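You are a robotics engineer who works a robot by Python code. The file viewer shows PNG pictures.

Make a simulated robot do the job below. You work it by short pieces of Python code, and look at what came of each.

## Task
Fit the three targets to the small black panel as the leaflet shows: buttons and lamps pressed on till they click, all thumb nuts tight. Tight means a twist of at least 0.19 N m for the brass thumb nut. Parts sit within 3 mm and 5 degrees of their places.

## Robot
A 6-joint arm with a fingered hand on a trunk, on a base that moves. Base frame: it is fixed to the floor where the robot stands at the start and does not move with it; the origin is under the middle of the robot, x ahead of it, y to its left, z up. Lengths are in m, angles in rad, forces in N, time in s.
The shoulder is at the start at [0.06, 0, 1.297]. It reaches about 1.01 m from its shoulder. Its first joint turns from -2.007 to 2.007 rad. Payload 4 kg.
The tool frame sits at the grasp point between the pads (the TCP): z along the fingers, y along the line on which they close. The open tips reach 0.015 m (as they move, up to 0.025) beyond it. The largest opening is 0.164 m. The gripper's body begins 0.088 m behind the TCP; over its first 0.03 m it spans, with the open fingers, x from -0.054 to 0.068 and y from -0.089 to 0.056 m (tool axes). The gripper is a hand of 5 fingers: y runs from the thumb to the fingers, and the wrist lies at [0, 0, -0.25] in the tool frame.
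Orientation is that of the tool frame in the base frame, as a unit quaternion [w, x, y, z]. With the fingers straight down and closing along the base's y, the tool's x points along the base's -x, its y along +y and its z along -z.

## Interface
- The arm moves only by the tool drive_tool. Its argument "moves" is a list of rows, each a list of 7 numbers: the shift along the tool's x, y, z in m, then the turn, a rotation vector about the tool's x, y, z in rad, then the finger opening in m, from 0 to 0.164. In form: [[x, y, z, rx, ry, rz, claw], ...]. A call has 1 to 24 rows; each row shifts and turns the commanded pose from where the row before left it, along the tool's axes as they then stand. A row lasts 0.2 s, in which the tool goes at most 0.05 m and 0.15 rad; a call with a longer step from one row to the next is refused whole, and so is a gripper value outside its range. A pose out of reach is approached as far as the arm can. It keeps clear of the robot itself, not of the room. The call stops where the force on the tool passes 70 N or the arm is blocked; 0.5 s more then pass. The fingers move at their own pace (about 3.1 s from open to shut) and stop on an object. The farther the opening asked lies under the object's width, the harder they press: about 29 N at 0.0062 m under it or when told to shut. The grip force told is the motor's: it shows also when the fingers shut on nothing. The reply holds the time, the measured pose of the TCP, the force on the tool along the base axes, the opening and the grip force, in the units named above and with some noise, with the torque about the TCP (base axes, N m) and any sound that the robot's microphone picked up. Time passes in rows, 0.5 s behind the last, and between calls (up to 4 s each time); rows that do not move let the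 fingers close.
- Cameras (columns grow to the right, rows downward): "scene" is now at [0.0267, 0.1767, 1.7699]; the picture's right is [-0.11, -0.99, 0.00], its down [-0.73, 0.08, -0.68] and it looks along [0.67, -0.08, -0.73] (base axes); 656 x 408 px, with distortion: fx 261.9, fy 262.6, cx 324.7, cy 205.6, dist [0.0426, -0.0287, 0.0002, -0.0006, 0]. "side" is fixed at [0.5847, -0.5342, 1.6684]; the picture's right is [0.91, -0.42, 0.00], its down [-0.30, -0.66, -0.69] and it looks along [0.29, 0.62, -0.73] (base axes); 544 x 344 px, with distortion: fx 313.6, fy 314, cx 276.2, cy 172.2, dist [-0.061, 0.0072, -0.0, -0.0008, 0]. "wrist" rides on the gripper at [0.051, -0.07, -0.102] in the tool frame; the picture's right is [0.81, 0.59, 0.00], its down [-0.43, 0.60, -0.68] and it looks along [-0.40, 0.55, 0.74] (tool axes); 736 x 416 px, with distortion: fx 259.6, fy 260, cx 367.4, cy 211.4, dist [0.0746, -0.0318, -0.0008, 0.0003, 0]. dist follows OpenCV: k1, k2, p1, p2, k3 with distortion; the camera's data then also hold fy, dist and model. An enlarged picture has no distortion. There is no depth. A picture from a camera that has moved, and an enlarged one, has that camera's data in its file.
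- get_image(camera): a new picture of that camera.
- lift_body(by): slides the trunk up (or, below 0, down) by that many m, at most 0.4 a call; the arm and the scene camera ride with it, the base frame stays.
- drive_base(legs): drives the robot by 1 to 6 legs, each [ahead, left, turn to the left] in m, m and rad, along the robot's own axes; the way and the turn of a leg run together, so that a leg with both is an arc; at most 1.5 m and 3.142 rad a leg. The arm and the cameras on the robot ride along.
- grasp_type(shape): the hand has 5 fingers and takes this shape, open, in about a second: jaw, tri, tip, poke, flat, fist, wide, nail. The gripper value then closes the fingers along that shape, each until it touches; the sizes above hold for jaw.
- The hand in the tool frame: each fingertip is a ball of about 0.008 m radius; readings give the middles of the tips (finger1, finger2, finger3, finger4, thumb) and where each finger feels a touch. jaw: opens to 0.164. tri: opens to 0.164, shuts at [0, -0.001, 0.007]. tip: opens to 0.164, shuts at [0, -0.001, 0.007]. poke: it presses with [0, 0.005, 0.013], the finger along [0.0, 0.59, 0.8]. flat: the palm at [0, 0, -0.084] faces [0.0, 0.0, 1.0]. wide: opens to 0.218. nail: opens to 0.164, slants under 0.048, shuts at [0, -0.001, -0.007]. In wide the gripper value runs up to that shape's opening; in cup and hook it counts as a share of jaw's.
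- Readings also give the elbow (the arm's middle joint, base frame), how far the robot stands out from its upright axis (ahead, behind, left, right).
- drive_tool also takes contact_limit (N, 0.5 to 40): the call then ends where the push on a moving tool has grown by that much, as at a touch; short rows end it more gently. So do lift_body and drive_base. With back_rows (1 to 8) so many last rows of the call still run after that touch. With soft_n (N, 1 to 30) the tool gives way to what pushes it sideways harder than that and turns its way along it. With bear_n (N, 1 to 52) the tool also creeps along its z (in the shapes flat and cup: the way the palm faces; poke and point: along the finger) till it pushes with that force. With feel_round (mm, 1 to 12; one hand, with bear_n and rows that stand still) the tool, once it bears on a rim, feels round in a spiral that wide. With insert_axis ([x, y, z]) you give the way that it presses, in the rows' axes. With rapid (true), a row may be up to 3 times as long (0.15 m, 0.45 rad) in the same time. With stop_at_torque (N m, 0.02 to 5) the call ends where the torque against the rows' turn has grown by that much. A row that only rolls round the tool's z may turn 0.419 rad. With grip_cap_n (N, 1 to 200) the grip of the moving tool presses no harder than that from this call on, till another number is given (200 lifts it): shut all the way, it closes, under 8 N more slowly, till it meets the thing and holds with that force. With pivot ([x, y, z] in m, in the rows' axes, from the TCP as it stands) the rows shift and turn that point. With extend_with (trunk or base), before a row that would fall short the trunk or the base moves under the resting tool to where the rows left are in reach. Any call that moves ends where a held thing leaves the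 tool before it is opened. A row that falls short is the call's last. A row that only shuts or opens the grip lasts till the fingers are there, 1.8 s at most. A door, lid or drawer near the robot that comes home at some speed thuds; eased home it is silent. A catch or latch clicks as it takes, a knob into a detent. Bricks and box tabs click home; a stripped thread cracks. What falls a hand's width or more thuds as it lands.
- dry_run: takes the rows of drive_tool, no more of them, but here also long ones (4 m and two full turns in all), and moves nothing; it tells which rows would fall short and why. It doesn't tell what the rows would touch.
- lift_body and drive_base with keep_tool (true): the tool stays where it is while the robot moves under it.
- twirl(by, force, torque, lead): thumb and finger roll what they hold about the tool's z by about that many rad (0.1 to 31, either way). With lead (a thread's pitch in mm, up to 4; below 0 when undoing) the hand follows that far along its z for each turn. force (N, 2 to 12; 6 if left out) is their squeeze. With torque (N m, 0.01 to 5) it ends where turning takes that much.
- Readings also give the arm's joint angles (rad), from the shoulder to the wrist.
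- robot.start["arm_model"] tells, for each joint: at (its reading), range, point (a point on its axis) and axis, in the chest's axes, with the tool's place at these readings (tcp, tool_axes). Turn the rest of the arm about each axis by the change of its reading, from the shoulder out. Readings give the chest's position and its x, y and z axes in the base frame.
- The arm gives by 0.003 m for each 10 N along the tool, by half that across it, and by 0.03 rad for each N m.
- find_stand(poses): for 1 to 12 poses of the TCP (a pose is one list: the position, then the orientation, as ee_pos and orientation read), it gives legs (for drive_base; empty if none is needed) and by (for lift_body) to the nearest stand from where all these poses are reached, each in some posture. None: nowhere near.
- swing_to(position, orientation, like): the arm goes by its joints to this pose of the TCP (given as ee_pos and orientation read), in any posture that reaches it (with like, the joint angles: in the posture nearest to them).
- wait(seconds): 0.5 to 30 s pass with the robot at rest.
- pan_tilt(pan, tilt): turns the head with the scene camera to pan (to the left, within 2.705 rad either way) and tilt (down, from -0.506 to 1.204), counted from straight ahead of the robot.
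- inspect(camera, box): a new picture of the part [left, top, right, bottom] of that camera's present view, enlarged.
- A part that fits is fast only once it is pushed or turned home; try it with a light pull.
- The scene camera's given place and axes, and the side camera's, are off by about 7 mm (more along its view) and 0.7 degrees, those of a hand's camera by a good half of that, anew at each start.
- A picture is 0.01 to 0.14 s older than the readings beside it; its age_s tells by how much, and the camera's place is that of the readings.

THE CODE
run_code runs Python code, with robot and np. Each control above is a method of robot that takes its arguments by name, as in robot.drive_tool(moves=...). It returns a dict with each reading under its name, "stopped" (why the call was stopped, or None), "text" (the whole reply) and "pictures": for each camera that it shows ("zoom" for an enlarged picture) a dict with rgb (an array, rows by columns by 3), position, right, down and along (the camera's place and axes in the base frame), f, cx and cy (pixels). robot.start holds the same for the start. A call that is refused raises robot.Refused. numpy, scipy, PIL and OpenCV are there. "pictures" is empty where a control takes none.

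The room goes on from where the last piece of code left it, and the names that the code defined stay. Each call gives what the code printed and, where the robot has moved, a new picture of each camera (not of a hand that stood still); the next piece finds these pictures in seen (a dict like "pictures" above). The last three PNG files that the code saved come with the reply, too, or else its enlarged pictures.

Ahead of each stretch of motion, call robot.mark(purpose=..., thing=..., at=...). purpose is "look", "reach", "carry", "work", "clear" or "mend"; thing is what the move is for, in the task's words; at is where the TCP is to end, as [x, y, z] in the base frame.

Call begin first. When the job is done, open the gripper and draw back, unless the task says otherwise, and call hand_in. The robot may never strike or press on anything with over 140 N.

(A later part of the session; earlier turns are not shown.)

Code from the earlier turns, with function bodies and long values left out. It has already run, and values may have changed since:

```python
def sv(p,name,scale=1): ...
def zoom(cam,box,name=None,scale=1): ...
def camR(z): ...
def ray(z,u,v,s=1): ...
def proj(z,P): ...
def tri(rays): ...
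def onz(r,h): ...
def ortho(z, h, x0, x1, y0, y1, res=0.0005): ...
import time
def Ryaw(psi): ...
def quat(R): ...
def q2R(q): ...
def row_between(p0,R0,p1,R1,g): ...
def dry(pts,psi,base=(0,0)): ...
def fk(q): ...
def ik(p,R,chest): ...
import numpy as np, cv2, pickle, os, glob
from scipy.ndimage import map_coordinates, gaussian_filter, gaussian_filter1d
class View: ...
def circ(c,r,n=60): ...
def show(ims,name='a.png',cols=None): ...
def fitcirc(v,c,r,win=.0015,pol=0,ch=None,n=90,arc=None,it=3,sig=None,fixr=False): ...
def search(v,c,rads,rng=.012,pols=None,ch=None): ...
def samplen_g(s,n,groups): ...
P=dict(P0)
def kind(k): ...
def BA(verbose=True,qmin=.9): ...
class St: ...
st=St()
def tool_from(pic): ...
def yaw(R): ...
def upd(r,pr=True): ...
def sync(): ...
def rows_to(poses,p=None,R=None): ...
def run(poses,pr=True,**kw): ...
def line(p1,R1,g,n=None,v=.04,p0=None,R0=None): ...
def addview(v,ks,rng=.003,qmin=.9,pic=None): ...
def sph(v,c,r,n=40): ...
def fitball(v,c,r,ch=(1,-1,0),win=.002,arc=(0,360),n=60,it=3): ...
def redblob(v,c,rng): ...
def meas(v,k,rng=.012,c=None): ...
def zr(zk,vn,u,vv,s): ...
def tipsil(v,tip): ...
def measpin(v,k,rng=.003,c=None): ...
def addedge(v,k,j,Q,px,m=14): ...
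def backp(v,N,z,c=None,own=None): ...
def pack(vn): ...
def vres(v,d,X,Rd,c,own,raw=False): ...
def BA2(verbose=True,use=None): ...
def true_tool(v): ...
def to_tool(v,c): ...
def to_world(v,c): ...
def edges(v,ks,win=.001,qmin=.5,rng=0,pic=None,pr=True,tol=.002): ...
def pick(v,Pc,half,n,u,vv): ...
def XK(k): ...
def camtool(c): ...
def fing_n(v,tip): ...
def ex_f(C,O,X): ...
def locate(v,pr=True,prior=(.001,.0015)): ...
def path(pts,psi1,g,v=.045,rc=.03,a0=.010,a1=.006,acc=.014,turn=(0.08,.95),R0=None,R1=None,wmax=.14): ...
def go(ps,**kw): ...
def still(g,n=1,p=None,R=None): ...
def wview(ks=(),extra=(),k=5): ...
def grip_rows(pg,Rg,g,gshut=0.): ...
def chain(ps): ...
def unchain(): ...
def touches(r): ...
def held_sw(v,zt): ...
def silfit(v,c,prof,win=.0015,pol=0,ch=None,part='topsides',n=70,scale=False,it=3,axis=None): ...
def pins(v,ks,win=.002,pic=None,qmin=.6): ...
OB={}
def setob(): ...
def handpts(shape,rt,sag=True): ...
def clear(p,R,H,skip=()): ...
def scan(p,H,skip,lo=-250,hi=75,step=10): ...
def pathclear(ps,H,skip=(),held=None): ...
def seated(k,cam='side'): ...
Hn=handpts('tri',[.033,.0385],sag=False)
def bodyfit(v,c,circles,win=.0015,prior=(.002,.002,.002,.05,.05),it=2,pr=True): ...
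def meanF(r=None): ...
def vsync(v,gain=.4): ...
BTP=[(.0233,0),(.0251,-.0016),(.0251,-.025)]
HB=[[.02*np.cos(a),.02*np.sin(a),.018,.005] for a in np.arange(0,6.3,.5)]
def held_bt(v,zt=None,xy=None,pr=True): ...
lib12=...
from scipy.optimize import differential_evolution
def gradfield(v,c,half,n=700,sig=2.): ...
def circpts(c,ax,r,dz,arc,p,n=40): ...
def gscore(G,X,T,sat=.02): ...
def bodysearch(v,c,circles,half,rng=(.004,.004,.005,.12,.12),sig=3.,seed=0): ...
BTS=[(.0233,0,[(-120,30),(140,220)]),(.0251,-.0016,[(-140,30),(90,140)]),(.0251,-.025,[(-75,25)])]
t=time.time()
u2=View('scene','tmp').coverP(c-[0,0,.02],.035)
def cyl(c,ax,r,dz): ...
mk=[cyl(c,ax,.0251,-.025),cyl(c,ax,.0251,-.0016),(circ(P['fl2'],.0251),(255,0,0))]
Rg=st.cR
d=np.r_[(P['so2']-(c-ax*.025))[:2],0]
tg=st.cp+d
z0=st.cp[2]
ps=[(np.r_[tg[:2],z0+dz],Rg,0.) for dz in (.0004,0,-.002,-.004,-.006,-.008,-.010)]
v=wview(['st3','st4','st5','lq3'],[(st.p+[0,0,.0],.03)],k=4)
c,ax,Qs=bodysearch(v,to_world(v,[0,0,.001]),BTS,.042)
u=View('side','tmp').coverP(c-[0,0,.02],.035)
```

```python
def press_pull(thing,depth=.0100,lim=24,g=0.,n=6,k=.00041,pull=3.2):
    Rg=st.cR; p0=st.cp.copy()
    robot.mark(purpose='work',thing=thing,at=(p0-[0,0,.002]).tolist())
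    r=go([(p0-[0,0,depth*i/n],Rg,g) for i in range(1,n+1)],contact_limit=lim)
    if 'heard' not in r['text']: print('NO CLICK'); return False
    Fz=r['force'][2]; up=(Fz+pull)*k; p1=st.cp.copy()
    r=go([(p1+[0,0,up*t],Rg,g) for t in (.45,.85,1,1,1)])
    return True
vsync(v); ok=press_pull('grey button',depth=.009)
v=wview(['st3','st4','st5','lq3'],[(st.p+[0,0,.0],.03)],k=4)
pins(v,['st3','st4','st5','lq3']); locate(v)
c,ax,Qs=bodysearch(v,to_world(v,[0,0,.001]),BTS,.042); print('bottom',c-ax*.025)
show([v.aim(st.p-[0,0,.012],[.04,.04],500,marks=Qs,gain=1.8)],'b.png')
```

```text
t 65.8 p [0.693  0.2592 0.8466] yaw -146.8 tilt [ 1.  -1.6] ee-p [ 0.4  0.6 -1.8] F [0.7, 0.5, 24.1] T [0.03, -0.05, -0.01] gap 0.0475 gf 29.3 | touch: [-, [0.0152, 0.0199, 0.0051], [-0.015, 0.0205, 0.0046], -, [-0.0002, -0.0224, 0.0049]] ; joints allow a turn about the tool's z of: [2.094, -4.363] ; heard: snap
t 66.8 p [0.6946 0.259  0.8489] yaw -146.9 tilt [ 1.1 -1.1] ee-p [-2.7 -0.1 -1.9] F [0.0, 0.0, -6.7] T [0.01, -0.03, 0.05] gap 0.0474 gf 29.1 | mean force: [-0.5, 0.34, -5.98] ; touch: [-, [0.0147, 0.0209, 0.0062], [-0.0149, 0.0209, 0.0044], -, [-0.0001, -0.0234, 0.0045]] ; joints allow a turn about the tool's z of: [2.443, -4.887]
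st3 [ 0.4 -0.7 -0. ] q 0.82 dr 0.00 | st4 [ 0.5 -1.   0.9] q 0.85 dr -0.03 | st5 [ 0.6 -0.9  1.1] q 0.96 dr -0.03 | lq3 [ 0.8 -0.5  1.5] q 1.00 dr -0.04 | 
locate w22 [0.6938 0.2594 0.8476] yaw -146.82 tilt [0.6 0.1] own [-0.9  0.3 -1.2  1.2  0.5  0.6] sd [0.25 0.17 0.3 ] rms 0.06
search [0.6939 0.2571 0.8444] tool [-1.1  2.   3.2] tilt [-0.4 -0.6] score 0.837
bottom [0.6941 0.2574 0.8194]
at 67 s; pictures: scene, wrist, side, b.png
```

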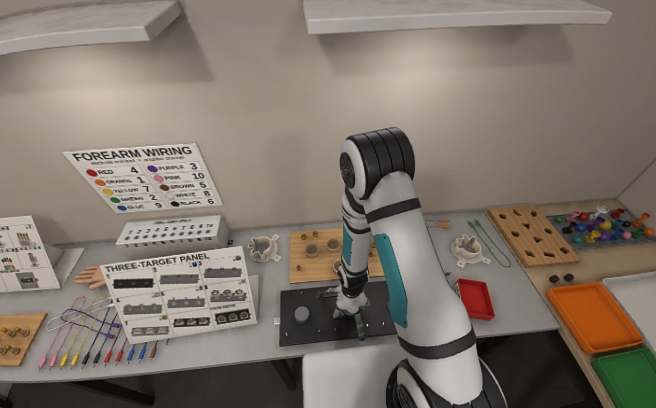

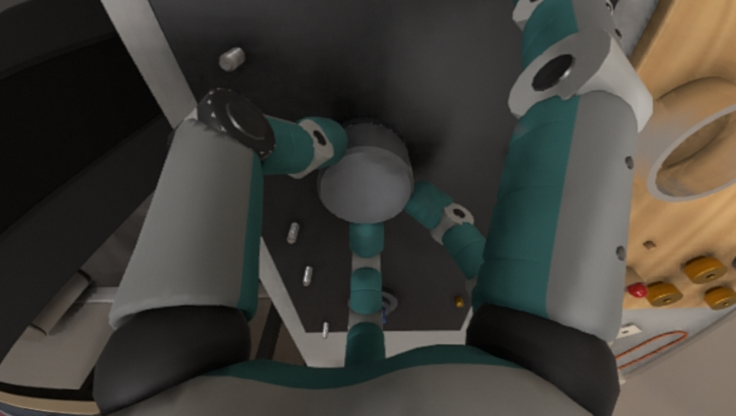

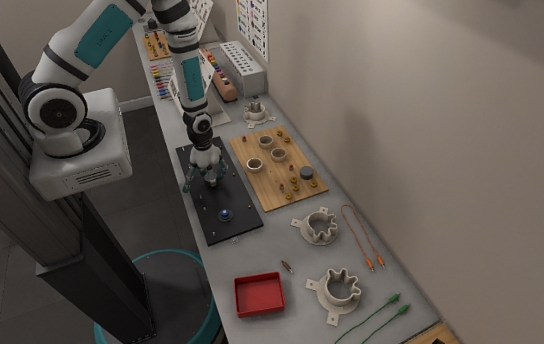

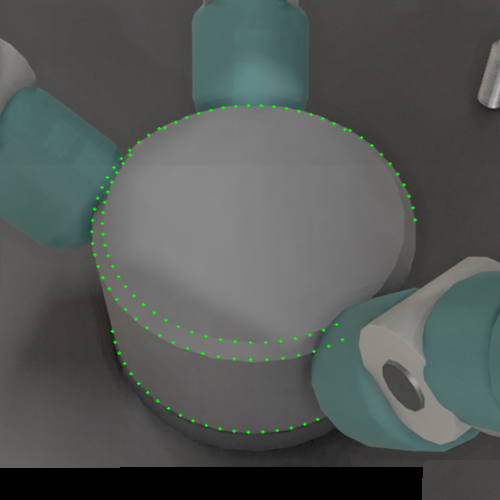

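```python
OB.pop('bt2'); OB['ibt2']=(*P['so2'][:2],.025,.8445)
scan([*P['bt3'][:2],.830],Hn,['bt3'],-130,-95,3); scan([*P['bt3'][:2],.830],handpts('tri',[.033]),['bt3'],-130,-95,3)
vsync(v)
robot.mark(purpose='clear',thing='grey button',at=(st.cp+[0,0,.02]).tolist())
run(still(.060))
psi=np.radians(-112); Rg=Ryaw(psi); hv=np.r_[P['bt3'][:2],.860]
robot.mark(purpose='reach',thing='grey button',at=[*hv[:2],.830])
ps=path([[*st.cp[:2],.882],[*hv[:2],.876],hv],psi,.060,rc=[.014,.012],turn=(.07,.96)); ps+=ps[-1:]; print(len(ps),pathclear(ps,Hn,['ibt2','isw2','so2']))
r=go(ps)
v=wview(['bt3','n3','n4','n5','n6','g2a','g2b'],k=4)
edges(v,['n3','n4','n5','n6','g2a','g2b'],rng=.002,qmin=.6,pic='a.png'); locate(v); print('cmd',st.cp)
f=silfit(v,P['bt3']+[0,0,.0007],BTP,.003,0,None,part='all',n=120,it=4); cb=np.r_[backp(v,[f['n']],.8341)[0],.8341]; print(cb,f['q'],f['dr'],P['bt3'])
show([v.aim(P['bt3']-[0,0,.005],.05,500,marks=[f['Q']],gain=1.3)],'b.png')
```

```text
-130:1n6 -127:2n6 -124:4n6 -121:6n6 -118:8n6 -115:10n6 -112:9n3 -109:7n3 -106:6n3 -103:4n3 -100:1rg2 -97:-4rg2
-130:-11n4 -127:-11n4 -124:-11n4 -121:-8n4 -118:-4n4 -115:-0n4 -112:4n4 -109:8n4 -106:8n3 -103:6rg2 -100:1rg2 -97:-4rg2
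t 69.2 p [0.6942 0.2589 0.8487] yaw -146.9 tilt [-0.4 -1.4] ee-p [-2.6 -0.  -1.9] F [-0.1, 0.2, -0.9] T [0.02, 0.02, 0.04] gap 0.0606 gf 0.1 | mean force: [0.47, -0.2, -0.16] ; joints allow a turn about the tool's z of: [2.269, -4.712]
13 (np.float64(11.5), 'bt3')
t 72.0 p [1.0301 0.1443 0.8601] yaw -112.3 tilt [ 2.3 -1.9] ee-p [-1.1 -0.2 -0.4] F [0.0, 0.1, -0.5] T [0.0, 0.02, 0.02] gap 0.0612 gf 0.0 | joints allow a turn about the tool's z of: [2.618, -3.316]
n6 0 [-0.4 -1. ] 3.29 0.97 | g2a 0 [-0.2 -1.1] 3.87 1.00 | g2b 0 [-0.2 -1.2] 3.79 0.82 | 
locate w23 [1.0305 0.1453 0.8602] yaw -112.39 tilt [ 2.2 -1.4] own [ 0.5  1.   0.1  0.6  0.1 -1. ] sd [0.3  0.26 0.38] rms 0.09
cmd [1.0289 0.1465 0.86  ]
[1.0283 0.1465 0.8341] 0.7833333333333333 -2.125500914404178e-05 [1.0289 0.1465 0.8334]
at 72 s; pictures: scene, wrist, side, a.png, b.png
```

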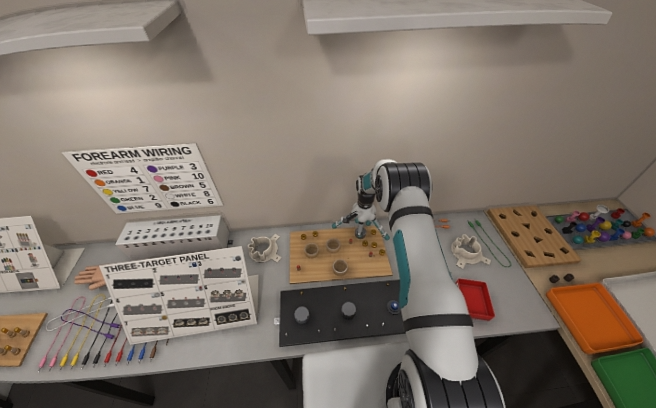

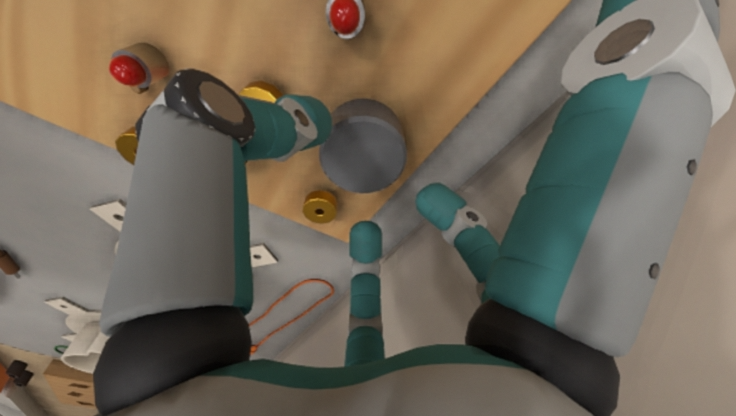

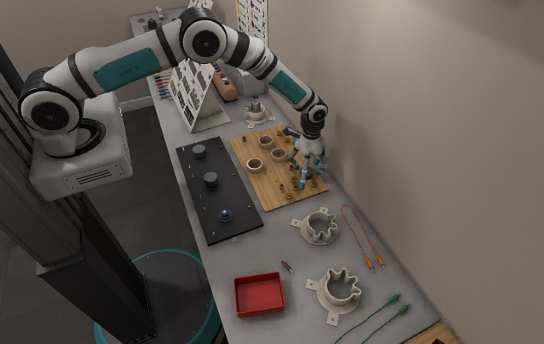

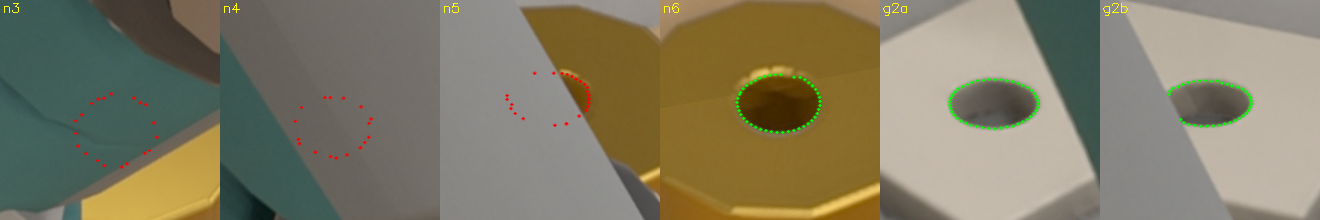

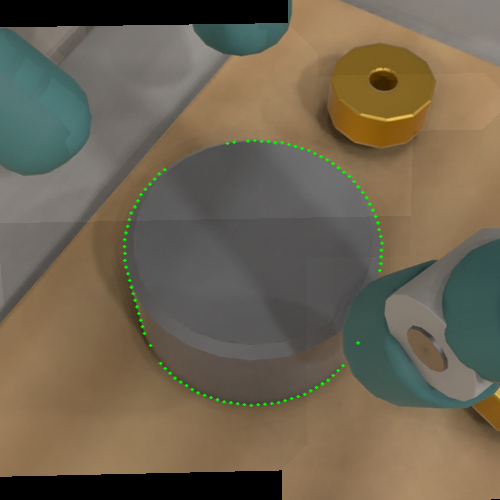

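```python
vsync(v); psi=np.radians(-110); Rg=Ryaw(psi); st.psi_next=psi; pg=np.r_[cb[:2],.830]
robot.mark(purpose='reach',thing='grey button',at=pg.tolist())
st.psi=psi; r=go(grip_rows(pg,Rg,.060))
vg=wview(['n6','g2a','g2b'],[(st.p+[0,0,.0],.03)],k=4); edges(vg,['n6','g2a','g2b'],rng=.002,qmin=.6); locate(vg); print('cmd',st.cp)
c,ax,Qs=bodysearch(vg,to_world(vg,[0,0,-.004]),BTS,.042)
psi=np.radians(-98); Rg=Ryaw(psi); hv=np.r_[(P['so3']-Rg@np.r_[to_tool(vg,c)[:2],0])[:2],.858]
vsync(vg)
robot.mark(purpose='carry',thing='grey button',at=[*hv[:2],.840])
ps=path([[*st.cp[:2],.884],[*hv[:2],.884],hv],psi,0.,rc=[.014,.012],turn=(.25,.9),a0=.005,a1=.005,acc=.009); ps+=ps[-1:]; print(len(ps),pathclear(ps,Hn,['bt3','isw3'],held=HB))
r=go(ps)
v=wview(['fl3','lq2','lq3','st5','st6','g2b'],[(st.cp+[0,0,.0],.03)],k=4)
edges(v,['fl3','g2b'],win=.0025,qmin=.15); pins(v,['lq2','lq3','st5','st6'],pic='a.png'); locate(v); print('cmd',st.cp)
c,ax,Qs=bodysearch(v,to_world(v,[0,0,-.002]),BTS,.042); print('bottom',c-ax*.025,'target',P['so3'])
u=View('side','tmp').coverP(c-[0,0,.02],.035)
mk=[cyl(c,ax,.0251,-.025),cyl(c,ax,.0251,-.0016),(circ(P['fl3'],.0251),(255,0,0))]
show([v.aim(st.p-[0,0,.015],[.04,.045],600,marks=Qs+mk[2:],gain=1.8),u.aim(c-[0,0,.02],[.04,.045],600,marks=mk,gain=1.8)],'b.png')
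```

```text
t 74.3 p [1.0259 0.1471 0.8305] yaw -110.3 tilt [-2.9 -2.3] ee-p [-1.9 -0.8 -0.4] F [0.1, 0.2, 0.0] T [-0.02, 0.02, -0.02] gap 0.0466 gf 29.2 | mean force: [0.09, -0.15, 0.07] ; touch: [-, [0.0161, 0.0202, 0.0068], [-0.0131, 0.0193, 0.0065], -, [-0.0003, -0.0237, 0.005]] ; joints allow a turn about the tool's z of: [2.618, -3.142]
n6 0 [-0.9  1.2] 3.30 0.86 | g2b 0 [-0.5  1.4] 3.83 0.97 | 
locate w24 [1.0266 0.1464 0.8309] yaw -110.26 tilt [-2.5 -2.4] own [ 0.6 -0.7  0.4 -0.1 -0.4  0. ] sd [0.32 0.28 0.34] rms 0.08
cmd [1.0283 0.1465 0.83  ]
search [1.0276 0.1474 0.8356] tool [ 1.2  0.6 -4.7] tilt [ 1.1 -0.1] score 0.820
15 (np.float64(7.4), 'n3')
t 77.6 p [0.6897 0.0892 0.8585] yaw -97.8 tilt [-0.4 -1.1] ee-p [0.3 0.3 1. ] F [0.3, 0.5, 0.1] T [-0.01, 0.01, 0.0] gap 0.0469 gf 28.9 | touch: [-, [0.0153, 0.0206, 0.0056], [-0.0141, 0.019, 0.0055], -, [0.0002, -0.0235, 0.0044]] ; joints allow a turn about the tool's z of: [5.934, -5.585]
fl3 0 [-1.4  0.2] 24.76 0.43 | 

locate w25 [0.6906 0.0897 0.8598] yaw -97.80 tilt [ 0.2 -1.2] own [ 0.8  0.5  1.2 -0.1 -0.6  0.2] sd [0.32 0.28 0.59] rms 0.08
cmd [0.6911 0.0915 0.858 ]
search [0.6912 0.0902 0.8647] tool [ 0.6  0.5 -4.9] tilt [ 0.6 -0.5] score 0.766
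bottom [0.6909 0.0904 0.8397] target [0.6919 0.0927 0.8251]
at 78 s; pictures: scene, wrist, side, a.png, b.png
```

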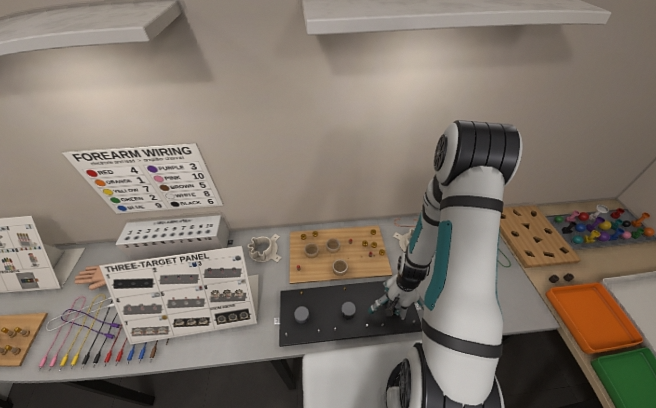

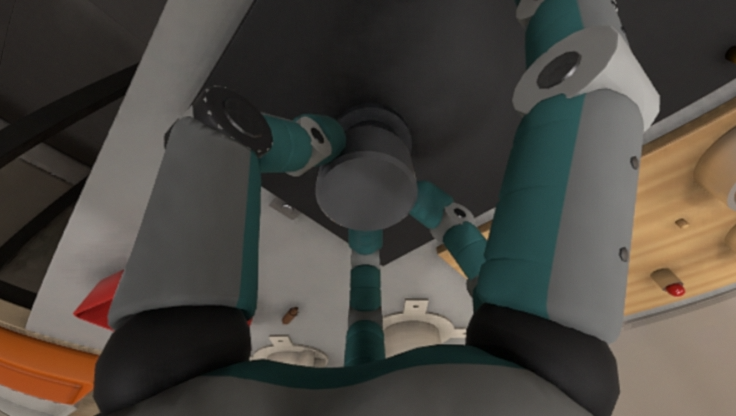

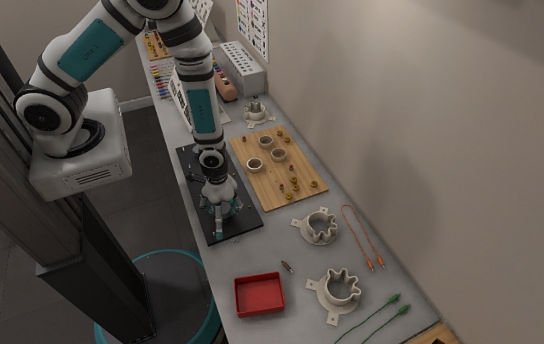

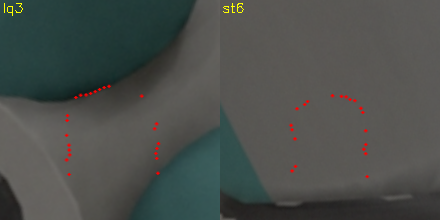

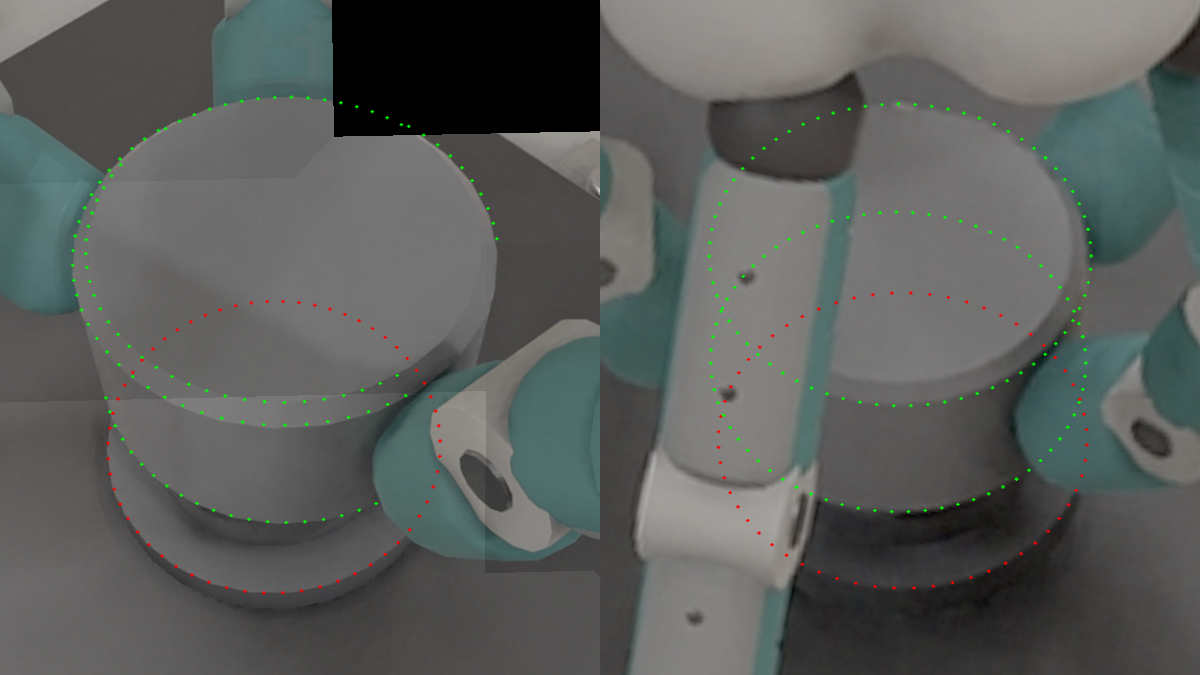

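```python
hb=to_tool(v,c); vsync(v); Rg=st.cR
d=np.r_[(P['so3']-(c-ax*.025))[:2],0]; tg=st.cp+d*.9; print(d); z0=st.cp[2]
ps=[(np.r_[tg[:2],z0+dz],Rg,0.) for dz in (-.003,-.007,-.011,-.015,-.018,-.021,-.023,-.025)]
r=go(ps,contact_limit=6)
v=wview(['g2b','g3a','g3b'],[(st.p+[0,0,.004],.034)],k=4)
edges(v,['g2b','g3a'],rng=.003,qmin=.6); locate(v); print('cmd',st.cp)
c,ax,Qs=bodysearch(v,to_world(v,hb),BTS,.042,rng=(.002,.002,.002,.08,.08)); print('bottom',c-ax*.025)
u=View('side','tmp').coverP(c-[0,0,.02],.035)
mk=[cyl(c,ax,.0251,-.025),cyl(c,ax,.0251,-.0016),(circ(P['fl3'],.0251),(255,0,0))]
show([v.aim(st.p-[0,0,.012],[.04,.04],500,marks=Qs,gain=1.8),u.aim(c-[0,0,.02],[.04,.04],500,marks=mk,gain=1.8)],'b.png')
```

```text
[0.001  0.0022 0.    ]
t 79.5 p [0.6916 0.0924 0.8418] yaw -97.8 tilt [ 0.3 -0.7] ee-p [-1.1 -1.5 -1.4] F [0.5, 0.3, 1.8] T [-0.03, 0.02, -0.01] gap 0.047 gf 28.8 | touch: [-, [0.0153, 0.0203, 0.0054], [-0.0136, 0.0191, 0.0064], -, [0.0002, -0.0231, 0.0051]] ; joints allow a turn about the tool's z of: [3.665, -3.665] ; stopped in row 7: the force on the tool changed by as much as was asked; the commanded pose now lies on the row's line, as far along as the tool got
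g2b 0 [ 1.2 -0.5] 3.85 0.99 | g3a 0 [ 1.5 -2.3] 3.79 0.97 | 
locate w26 [0.6915 0.0923 0.8413] yaw -97.80 tilt [0.5 0.6] own [-0.1 -0.2 -0.4  1.3 -0.1 -0.5] sd [0.59 0.37 0.49] rms 0.08
cmd [0.6915 0.0917 0.8348]
search [0.6919 0.0927 0.8462] tool [ 0.4  0.4 -4.9] tilt [ 0.2 -0.7] score 0.840
bottom [0.6919 0.093  0.8212]
at 79 s; pictures: scene, wrist, side, b.png
```

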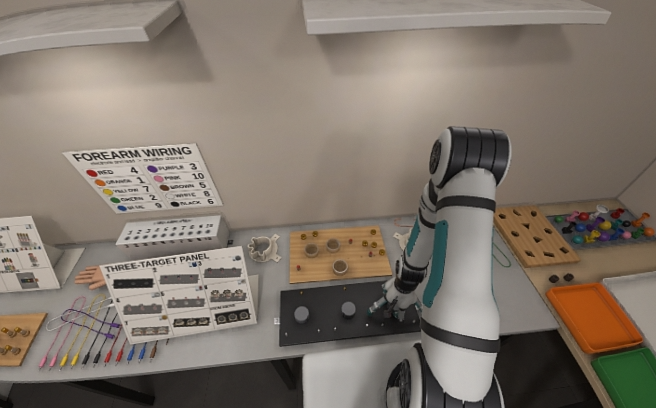

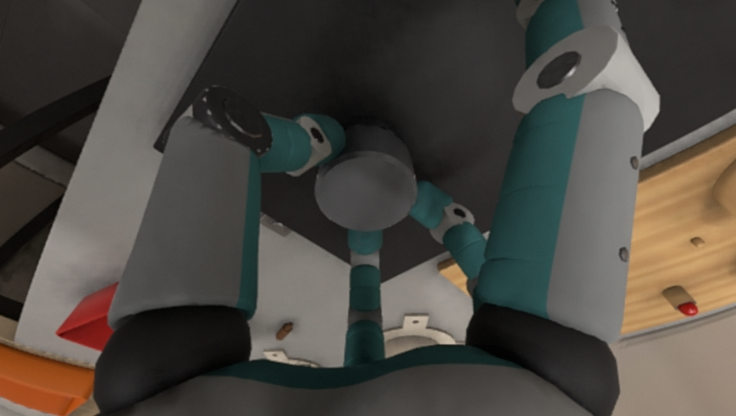

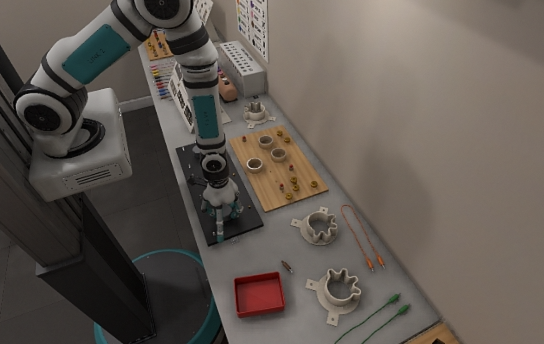

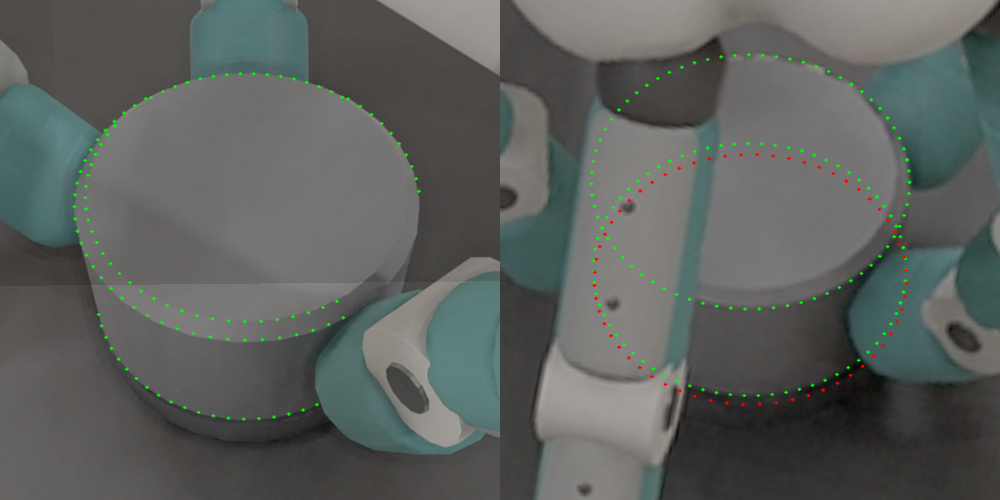

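```python
vsync(v); ok=press_pull('grey button',depth=.0092,k=.00038)
v=wview(['g2b','g3a'],[(st.p+[0,0,.004],.034)],k=4)
edges(v,['g2b','g3a'],rng=.003,qmin=.6); locate(v)
c,ax,Qs=bodysearch(v,to_world(v,hb),BTS,.042,rng=(.002,.002,.002,.08,.08)); print('bottom',c-ax*.025)
show([v.aim(st.p-[0,0,.012],[.04,.04],400,marks=Qs,gain=1.8)],'b.png')
OB.pop('bt3'); OB['ibt3']=(*P['so3'][:2],.025,.8445)
Hr=handpts('tri',[.0375,.0435],sag=False); Hrs=handpts('tri',[.0375,.0435])
for k,sk in [('rg3',['rg3']),('rg2',['rg3','rg2']),('rg1',['rg3','rg2','rg1'])]:
    print(k); scan([*P[k][:2],.833],Hrs,sk,-180,40,5)
print('so'); scan([*P['so2'][:2],.836],Hrs,['so2','isw2','ibt2'],-180,40,5)
```

```text
t 81.0 p [0.6918 0.0924 0.8378] yaw -97.9 tilt [-0.4  1.2] ee-p [-0.5 -0.4  0.5] F [-1.5, -1.5, 18.8] T [-0.05, 0.05, -0.01] gap 0.0489 gf 29.2 | touch: [-, [0.015, 0.0204, 0.0044], [-0.0143, 0.0192, 0.0041], -, [-0.0001, -0.0253, 0.0049]] ; joints allow a turn about the tool's z of: [3.316, -3.142] ; heard: snap
t 82.1 p [0.6916 0.0921 0.8395] yaw -97.9 tilt [1.5 1. ] ee-p [ 0.4  0.1 -0.8] F [-1.1, -1.0, -0.8] T [-0.03, -0.01, -0.04] gap 0.0491 gf 29.4 | mean force: [-0.64, -1.93, -0.49] ; touch: [-, [0.0141, 0.0201, 0.0051], [-0.0139, 0.0189, 0.0047], -, [-0.0003, -0.0252, 0.0041]] ; joints allow a turn about the tool's z of: [3.665, -3.491]
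g2b 0 [-0.1  0. ] 3.85 1.00 | g3a 0 [-0.2  0.1] 3.77 0.97 | 
locate w27 [0.6918 0.092  0.8395] yaw -97.94 tilt [1.6 0.9] own [ 0.1 -0.1 -0.  -0.1 -0.   0.1] sd [0.59 0.37 0.48] rms 0.07
search [0.6919 0.0925 0.8449] tool [ 0.5  0.1 -5.4] tilt [ 0.2 -0.8] score 0.839
bottom [0.6918 0.0929 0.8199]
rg3
-180:-16rg2 -175:-12rg2 -170:-2rg2 -165:-1lp2 -160:-5lp2 -155:-5rg1 -150:-5rg1 -145:-5rg1 -140:-4rg1 -135:1rg1 -130:9rg1 -125:15 -120:15 -115:15 -110:14 -105:12pg1 -100:11pg1 -95:11pg1 -90:11pg1 -85:13 -80:15 -75:18 -70:21 -65:20 -60:13 -55:9la3 -50:8pg2 -45:7pg2 -40:10pg2 -35:15 -30:11lp2 -25:4lp2 -20:-2lp2 -15:-5lp2 -10:-4lp2 -5:2lp2 0:6rg2 5:-2rg2 10:-11rg2 15:-16rg2 20:-19rg2 25:-19rg2 30:-19rg2 35:-18rg2
rg2
-180:4rg1 -175:3rg1 -170:3rg1 -165:-1n2 -160:-6n2 -155:-8n2 -150:-7n2 -145:-4n2 -140:3n2 -135:9n1 -130:9rg1 -125:1rg1 -120:-7rg1 -115:-15rg1 -110:-19rg1 -105:-19rg1 -100:-19rg1 -95:-19rg1 -90:-19rg1 -85:-17rg1 -80:-9rg1 -75:-1rg1 -70:-1la2 -65:-6la2 -60:-8la2 -55:-5la2 -50:1la2 -45:7rg1 -40:5rg1 -35:4rg1 -30:3rg1 -25:3rg1 -20:4rg1 -15:5rg1 -10:7rg1 -5:10rg1 0:13 5:11la2 10:10la2 15:9pg1 20:5pg1 25:3pg1 30:4pg1 35:4rg1
rg1
-180:-8n1 -175:-8n1 -170:-7n1 -165:-3n1 -160:4n1 -155:11n1 -150:18 -145:21 -140:20 -135:21 -130:22 -125:22 -120:19 -115:17 -110:16 -105:15 -100:16 -95:17 -90:19 -85:21 -80:18 -75:10la1 -70:2la1 -65:-6la1 -60:-14la1 -55:-15la1 -50:-7la1 -45:1la1 -40:9la1 -35:15 -30:15 -25:16 -20:15 -15:8n2 -10:0n2 -5:-7n2 0:-8n2 5:-8n2 10:-8n2 15:-5n2 20:3n2 25:1n1 30:-5n1 35:-8n1
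so
-180:16 -175:20 -170:23 -165:26 -160:26 -155:23 -150:20 -145:18 -140:17 -135:15 -130:9st4 -125:4st4 -120:1st4 -115:1st4 -110:4st4 -105:8st5 -100:5st5 -95:6st5 -90:10st2 -85:5st2 -80:5st2 -75:8st3 -70:3st3 -65:0st3 -60:1st3 -55:5st3 -50:11st3 -45:16 -40:17 -35:18 -30:21 -25:24 -20:27 -15:25 -10:22 -5:19 0:14 5:7lp2 10:2lp2 15:-2lp2 20:-2lp2 25:0st4 30:1st4 35:5st4
at 82 s; pictures: scene, wrist, side, b.png
```

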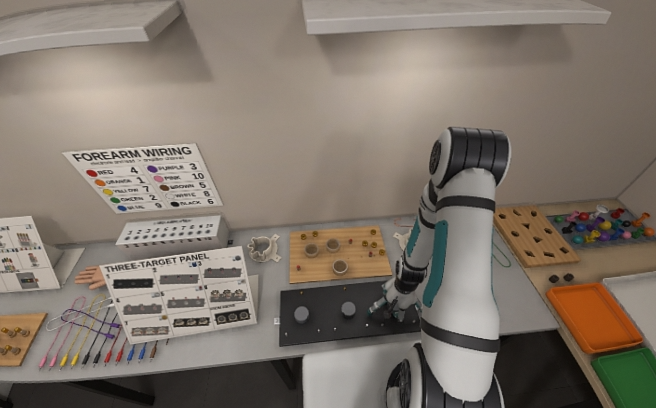

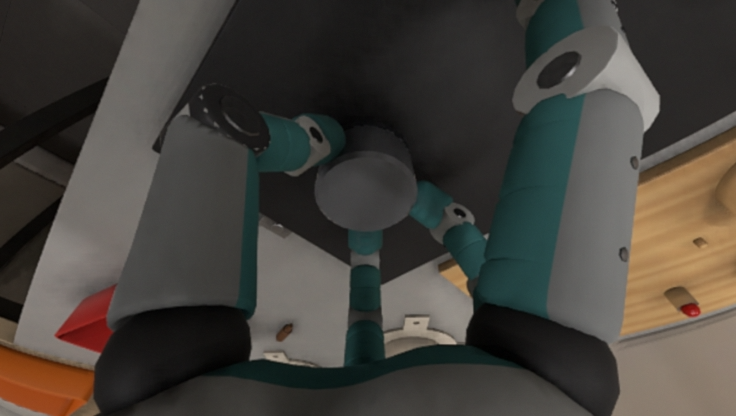

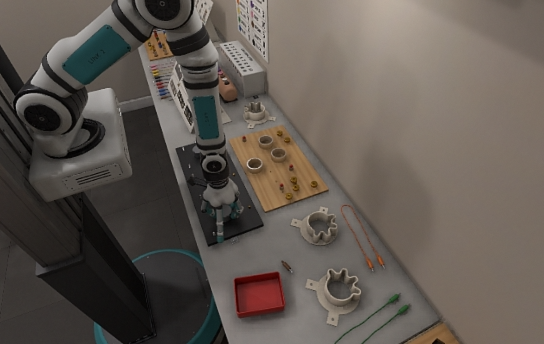

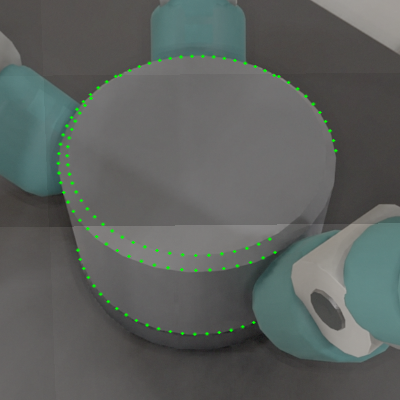

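```python
r=go(still(0.,3,p=st.cp+[0,0,.0014]))
if meanF()[2]<-1.8:
    st.cp=st.cp  # commanded pose stays
    tp,_=true_tool(v); st.cp=tp+[0,0,.0014]
    robot.mark(purpose='clear',thing='grey button',at=(st.cp+[0,0,.02]).tolist())
    run(still(.062))
    psi=np.radians(-120); Rg=Ryaw(psi); hv=np.r_[P['rg3'][:2],.861]
    robot.mark(purpose='reach',thing='ring',at=[*hv[:2],.833])
    ps=path([[*st.cp[:2],.882],[*hv[:2],.876],hv],psi,lambda u:.062 if u<.08 else .071,rc=[.014,.012],turn=(.1,.96)); print(len(ps),pathclear(ps,Hr,['ibt3','isw3','so3']))
    r=go(ps)
    v=wview(['rg3','n3','n4','n5','n6','g2a','g2b'],k=4)
    edges(v,['rg3','n3','n4','n5','n6','g2a','g2b'],rng=.003,qmin=.6,pic='a.png'); locate(v); print('cmd',st.cp)
    RGS=[(.0257,0,[(-180,180)]),(.0294,0,[(-150,30),(90,200)]),(.0294,-.0265,[(-70,25)])]
    c,ax,Qs=bodysearch(v,P['rg3'],RGS,.048,rng=(.002,.002,.002,.08,.08)); print(P['rg3'])
    show([v.aim(P['rg3']-[0,0,.005],.05,600,marks=Qs,gain=1.3)],'b.png')
```

```text
t 82.8 p [0.6916 0.0921 0.84  ] yaw -97.9 tilt [2. 1.] ee-p [ 0.3  0.1 -0.8] F [0.1, -1.3, -6.7] T [0.0, -0.03, -0.05] gap 0.0484 gf 29.3 | mean force: [-0.67, -1.62, -6.43] ; touch: [-, [0.0147, 0.0199, 0.0046], [-0.0137, 0.0194, 0.0059], -, [-0.001, -0.0239, 0.0051]] ; joints allow a turn about the tool's z of: [3.665, -3.665]
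t 85.2 p [0.6914 0.0925 0.84  ] yaw -97.9 tilt [1.2 1.2] ee-p [ 0.3  0.1 -0.8] F [-0.1, -1.1, -0.1] T [-0.03, 0.0, -0.02] gap 0.0626 gf 0.0 | mean force: [0.17, -0.64, -0.19] ; joints allow a turn about the tool's z of: [3.665, -3.491]
10 (np.float64(11.1), 'rg3')
t 87.5 p [0.8657 0.2628 0.8617] yaw -119.9 tilt [-1.4 -0.5] ee-p [-0.1 -0.4  0. ] F [0.0, -0.3, -0.7] T [0.01, 0.01, 0.03] gap 0.0715 gf 0.1 | joints allow a turn about the tool's z of: [2.269, -3.665]
rg3 0 [-0.2 -0.2] 25.68 0.90 | rg3 1 [-0.2 -0.2] 29.39 0.88 | n3 0 [-0.3  0.1] 3.01 0.76 | n4 0 [-0.1 -0.1] 3.22 0.73 | n5 0 [-0.  -0.2] 3.19 0.76 | n6 0 [-0.4  0.2] 2.80 0.68 | g2b 0 [ 0.2 -0.2] 3.77 1.00 | 
locate w28 [0.8659 0.2632 0.8619] yaw -119.93 tilt [-0.6  0.3] own [ 0.2  0.3  0.3  0.8 -0.8 -1.1] sd [0.12 0.11 0.26] rms 0.14
cmd [0.867  0.2624 0.861 ]
search [0.8673 0.2617 0.834 ] tool [-0.5  2.  27.9] tilt [-0.6  1.2] score 0.915
[0.867  0.2624 0.8353]
at 88 s; pictures: scene, wrist, side, a.png, b.png
```

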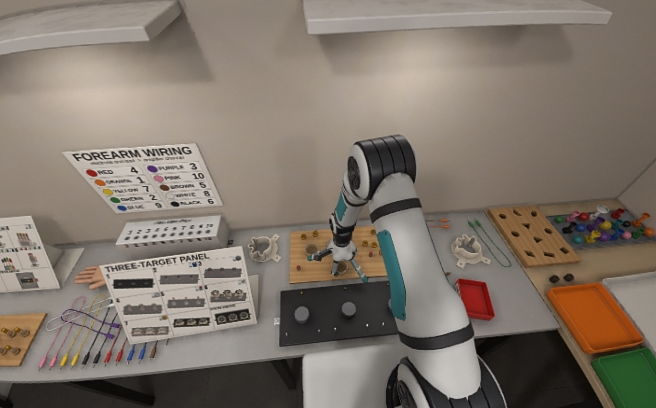

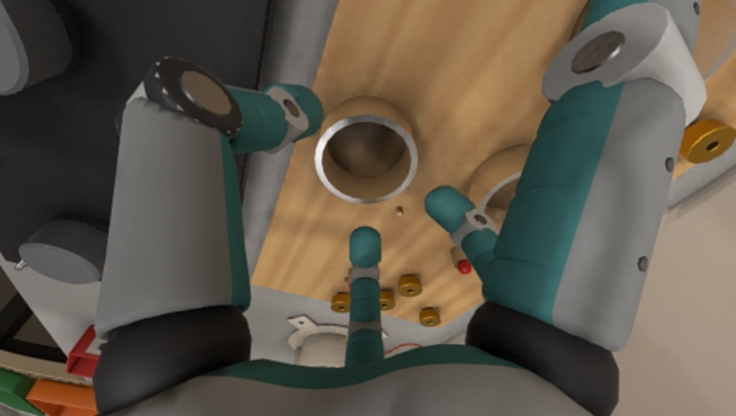

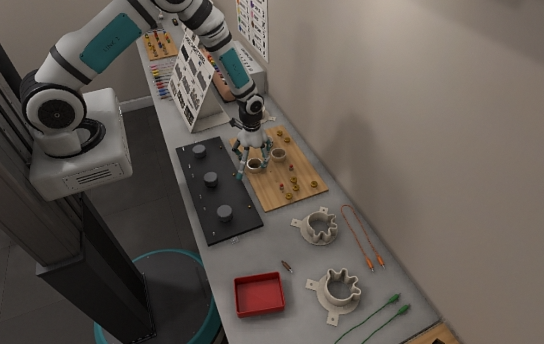

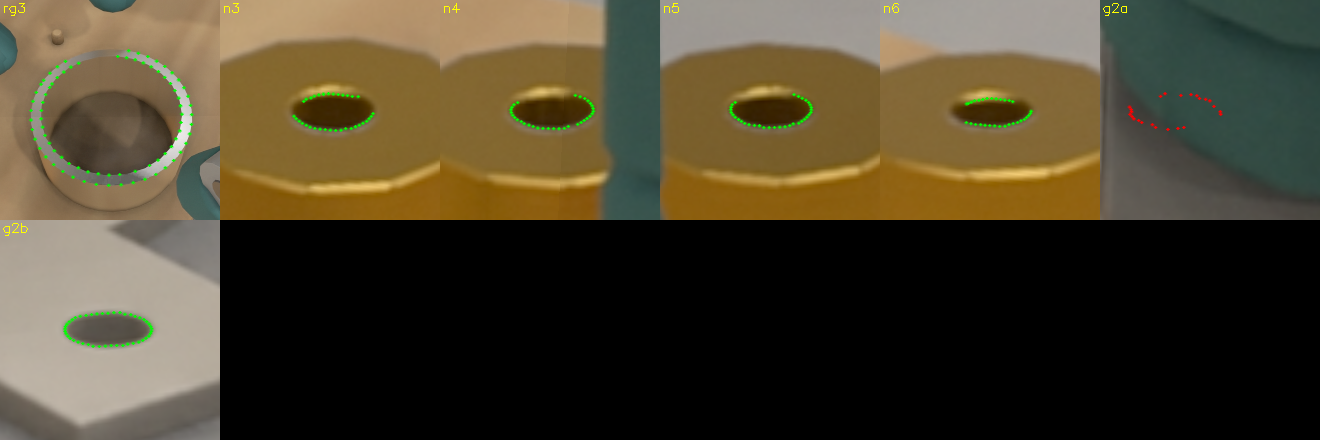

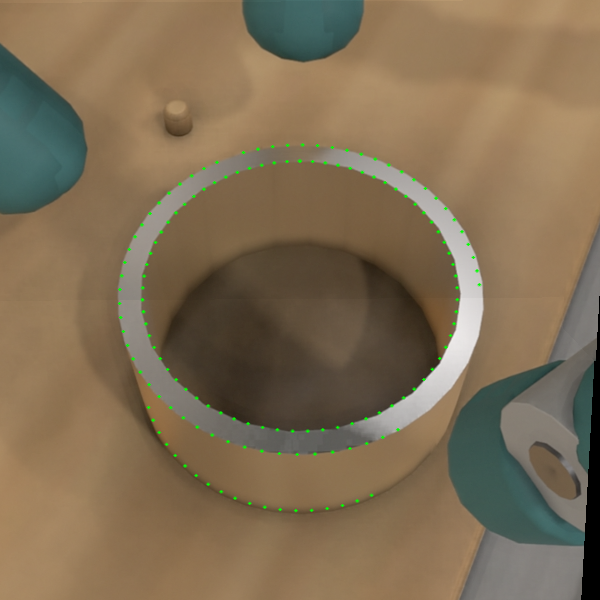

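```python
cc=P['rg3']
for r_,dz,arc in [(.0257,0,[(-180,180)]),(.0294,0,[(-150,30),(90,200)]),(.0294,-.0265,[(-70,25)])]:
    f=fitcirc(v,cc+[0,0,dz],r_,.001,0,arc=arc,fixr=dz<0); print((f['c']-cc)*1e3,f['r'],f['q'])
RGC=[(.0257,0,[(-180,180)],0,None),(.0294,0,[(-150,30),(90,200)],0,None)]
c,ax,Qs=bodyfit(v,cc,RGC,win=.0007)
vsync(v); pg=np.r_[cc[:2],.8325]
robot.mark(purpose='reach',thing='ring',at=pg.tolist())
r=go(grip_rows(pg,Rg,.071),grip_cap_n=14)
OB.pop('rg3')
psi=np.radians(-150); Rg=Ryaw(psi); hv=np.r_[P['so3'][:2],.875]
robot.mark(purpose='carry',thing='ring',at=[*hv[:2],.837])
HR=[[.025*np.cos(a),.025*np.sin(a),.020,.005] for a in np.arange(0,6.3,.5)]
ps=path([[*pg[:2],.886],[*hv[:2],.886],hv],psi,0.,rc=[.014,.009],turn=(.2,.93),a0=.007,a1=.005,acc=.011); print(len(ps),pathclear(ps,Hrs,[],held=HR))
r=go(ps)
v=wview(['lq3','st5','st6','g2b','g3a','g3b'],[(st.cp+[0,0,.004],.036),(P['so3']+[0,0,.0],.026)],k=4)
edges(v,['g2b','g3a','g3b'],rng=.002,qmin=.6); pins(v,['lq3','st5','st6'],pic='a.png'); locate(v); print('cmd',st.cp)
def held_rg(v,z=-.003):
    c,ax,Qs=bodysearch(v,to_world(v,[0,0,z]),RGS[:2],.048,rng=(.004,.004,.005,.08,.08)); return bodyfit(v,c,RGC,win=.0007)
c,ax,Qs=held_rg(v); print('bottom',c-ax*.0265,'target',P['so3'])
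u=View('side','tmp').coverP(c-[0,0,.02],.04)
mk=[cyl(c,ax,.0294,-.0265),cyl(c,ax,.0294,0),(circ([*P['so3'][:2],.8428],.0251),(255,0,0))]
show([v.aim(st.p-[0,0,.018],[.045,.05],600,marks=Qs+[mk[0],mk[2]],gain=1.8),u.aim(c-[0,0,.02],[.045,.05],600,marks=mk,gain=1.8)],'b.png')
```

```text
[-0.0035  0.0249  0.    ] 0.02571515590314605 0.8777777777777778
[0.0078 0.0075 0.    ] 0.02942976192696492 0.8777777777777778
[  0.0237  -0.0842 -26.5   ] 0.0294 0.6444444444444445
body [0.8669 0.2625 0.8355] tool [-0.06  1.24 26.41] tilt deg [-0.  -0.1] sd [0.07 0.1  0.19] [0.2 0.2] n [78, 79] cost 2.4
t 90.0 p [0.867  0.2621 0.8327] yaw -119.8 tilt [ 0.4 -0. ] ee-p [-0.4  1.5 -0. ] F [-0.5, -0.6, -0.3] T [0.03, 0.0, -0.01] gap 0.0536 gf 13.7 | mean force: [0.13, 0.0, -0.02] ; touch: [-, [0.0164, 0.0245, 0.0062], [-0.0163, 0.0238, 0.0068], -, [-0.0012, -0.0288, 0.0061]] ; joints allow a turn about the tool's z of: [2.269, -3.665]
11 (np.float64(5.5), 'ibt3')
t 92.6 p [0.6927 0.0935 0.8741] yaw -150.2 tilt [2.1 1.2] ee-p [-0.1 -0.5 -0.7] F [-0.1, 0.7, -0.4] T [0.0, 0.04, -0.02] gap 0.0535 gf 14.2 | touch: [-, [0.0161, 0.0248, 0.0056], [-0.0181, 0.025, 0.0061], -, [-0.0019, -0.0297, 0.0063]] ; joints allow a turn about the tool's z of: [2.793, -4.014]

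lq3 [-0.7  0.5 -0.6] q 0.87 dr -0.00 | st5 [-0.7  0.9  0.2] q 0.69 dr -0.03 | st6 [-1.2  0.5  0. ] q 1.00 dr -0.01 | 
locate w29 [0.6936 0.0926 0.874 ] yaw -150.16 tilt [3.1 1.7] own [ 0.7 -0.9 -0.   0.5 -1.   0.6] sd [0.28 0.23 0.22] rms 0.10
cmd [0.6919 0.0927 0.875 ]
search [0.6931 0.0917 0.8767] tool [-0.8  0.6 -2.7] tilt [-0.3 -0.2] score 0.927
body [0.6932 0.0919 0.8769] tool [-0.72  0.45 -2.91] tilt deg [-0.3 -0.4] sd [0.04 0.12 0.16] [0.2 0.2] n [73, 65] cost 1.9
bottom [0.6933 0.0921 0.8504] target [0.6919 0.0927 0.8251]
at 93 s; pictures: scene, wrist, side, a.png, b.png
```

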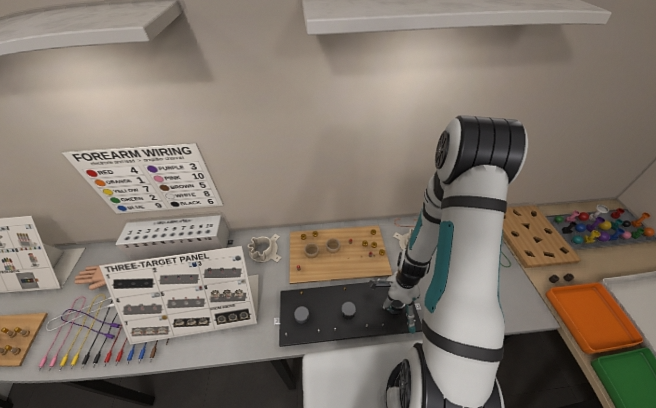

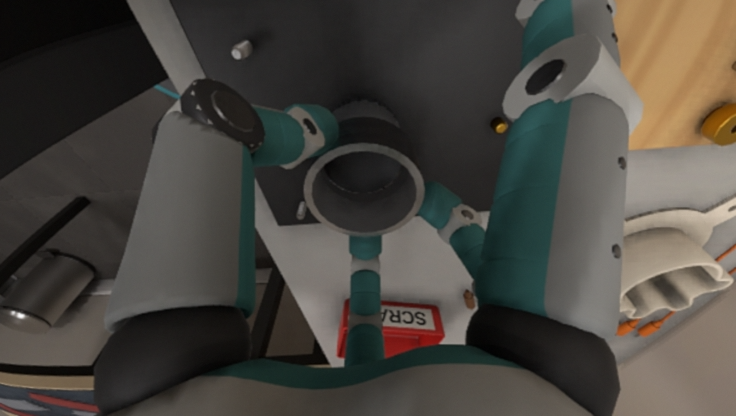

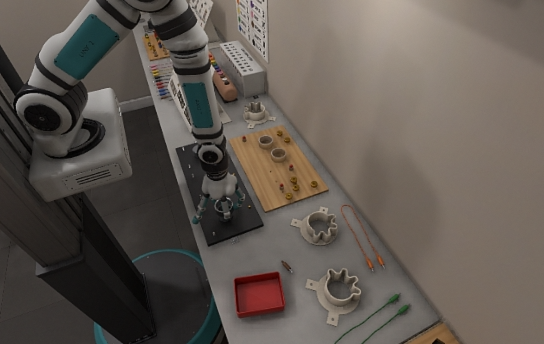

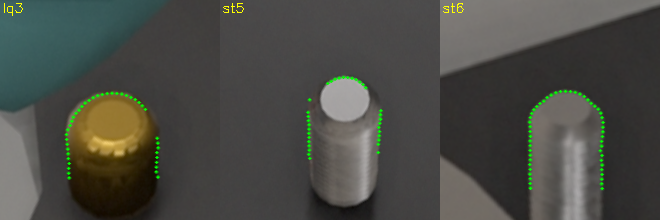

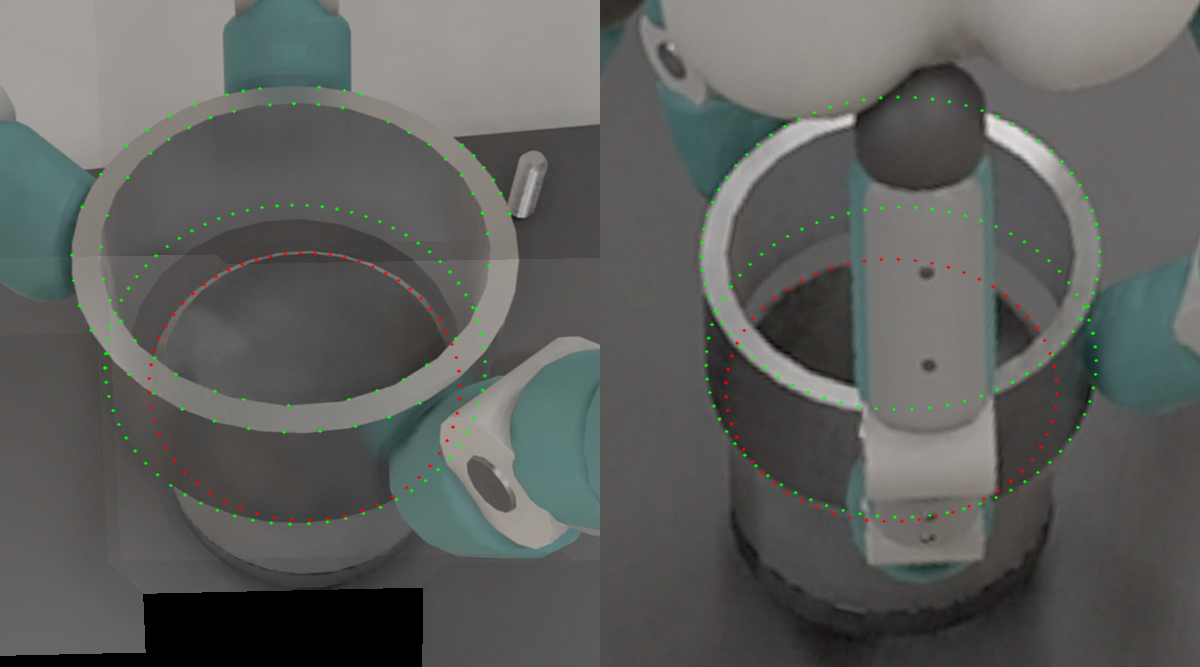

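```python
def lower(v,c,ax,H,target,zs,lim=5,gain=.9,g=0.):
    vsync(v); Rg=st.cR; d=np.r_[(np.array(target)-(c-ax*H))[:2],0]; tg=st.cp+d*gain; print('shift',d*1e3); z0=st.cp[2]
    return go([(np.r_[tg[:2],z0-dz],Rg,g) for dz in zs],contact_limit=lim)
hb=to_tool(v,c); drop=(c-ax*.0265)[2]-.8127
r=lower(v,c,ax,.022,P['so3'],list(np.r_[.002,np.linspace(.006,drop-.001,8),drop+.001,drop+.003]),lim=6)
v=wview(['lq3','st5','st6'],[(st.p+[0,0,.004],.036)],k=4)
pins(v,['lq3','st5','st6']); locate(v); print('cmd',st.cp)
c,ax,Qs=held_rg(v); print('bottom',c-ax*.0265,'target',P['so3'])
u=View('side','tmp').coverP(c-[0,0,.015],.04)
show([v.aim(st.p-[0,0,.012],[.045,.045],500,marks=Qs,gain=1.8),u.aim(c-[0,0,.015],[.045,.045],500,gain=1.8)],'b.png')
```

```text
shift [-1.3687  0.6215  0.    ]
t 95.5 p [0.6917 0.0934 0.8366] yaw -150.2 tilt [-0.3 -0.6] ee-p [-0.5  0.6  0.4] F [1.8, 0.5, 1.3] T [0.01, 0.02, -0.02] gap 0.0537 gf 13.9 | touch: [-, [0.0159, 0.0256, 0.0067], [-0.0165, 0.0239, 0.0061], -, [-0.0014, -0.0289, 0.0062]] ; joints allow a turn about the tool's z of: [2.443, -4.189] ; stopped in row 11: the force on the tool changed by as much as was asked; the commanded pose now lies on the row's line, as far along as the tool got
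st6 [-0.3 -0.4  0.6] q 0.91 dr -0.02 | 
locate w30 [0.692  0.0937 0.836 ] yaw -150.15 tilt [-0.1 -0.4] own [ 0.3  0.3 -0.5  0.2 -0.1  0. ] sd [0.45 0.76 0.63] rms 0.01
cmd [0.6924 0.0932 0.8333]
search [0.6917 0.0939 0.8417] tool [-0.2 -0.2 -5.7] tilt [-2.1  3.7] score 0.840
body [0.6914 0.0931 0.8394] tool [-0.84  0.25 -3.41] tilt deg [ 0.1 -0. ] sd [0.04 0.11 0.15] [0.2 0.2] n [43, 75] cost 2.5
bottom [0.6914 0.0931 0.8129] target [0.6919 0.0927 0.8251]
at 95 s; pictures: scene, wrist, side, b.png
```

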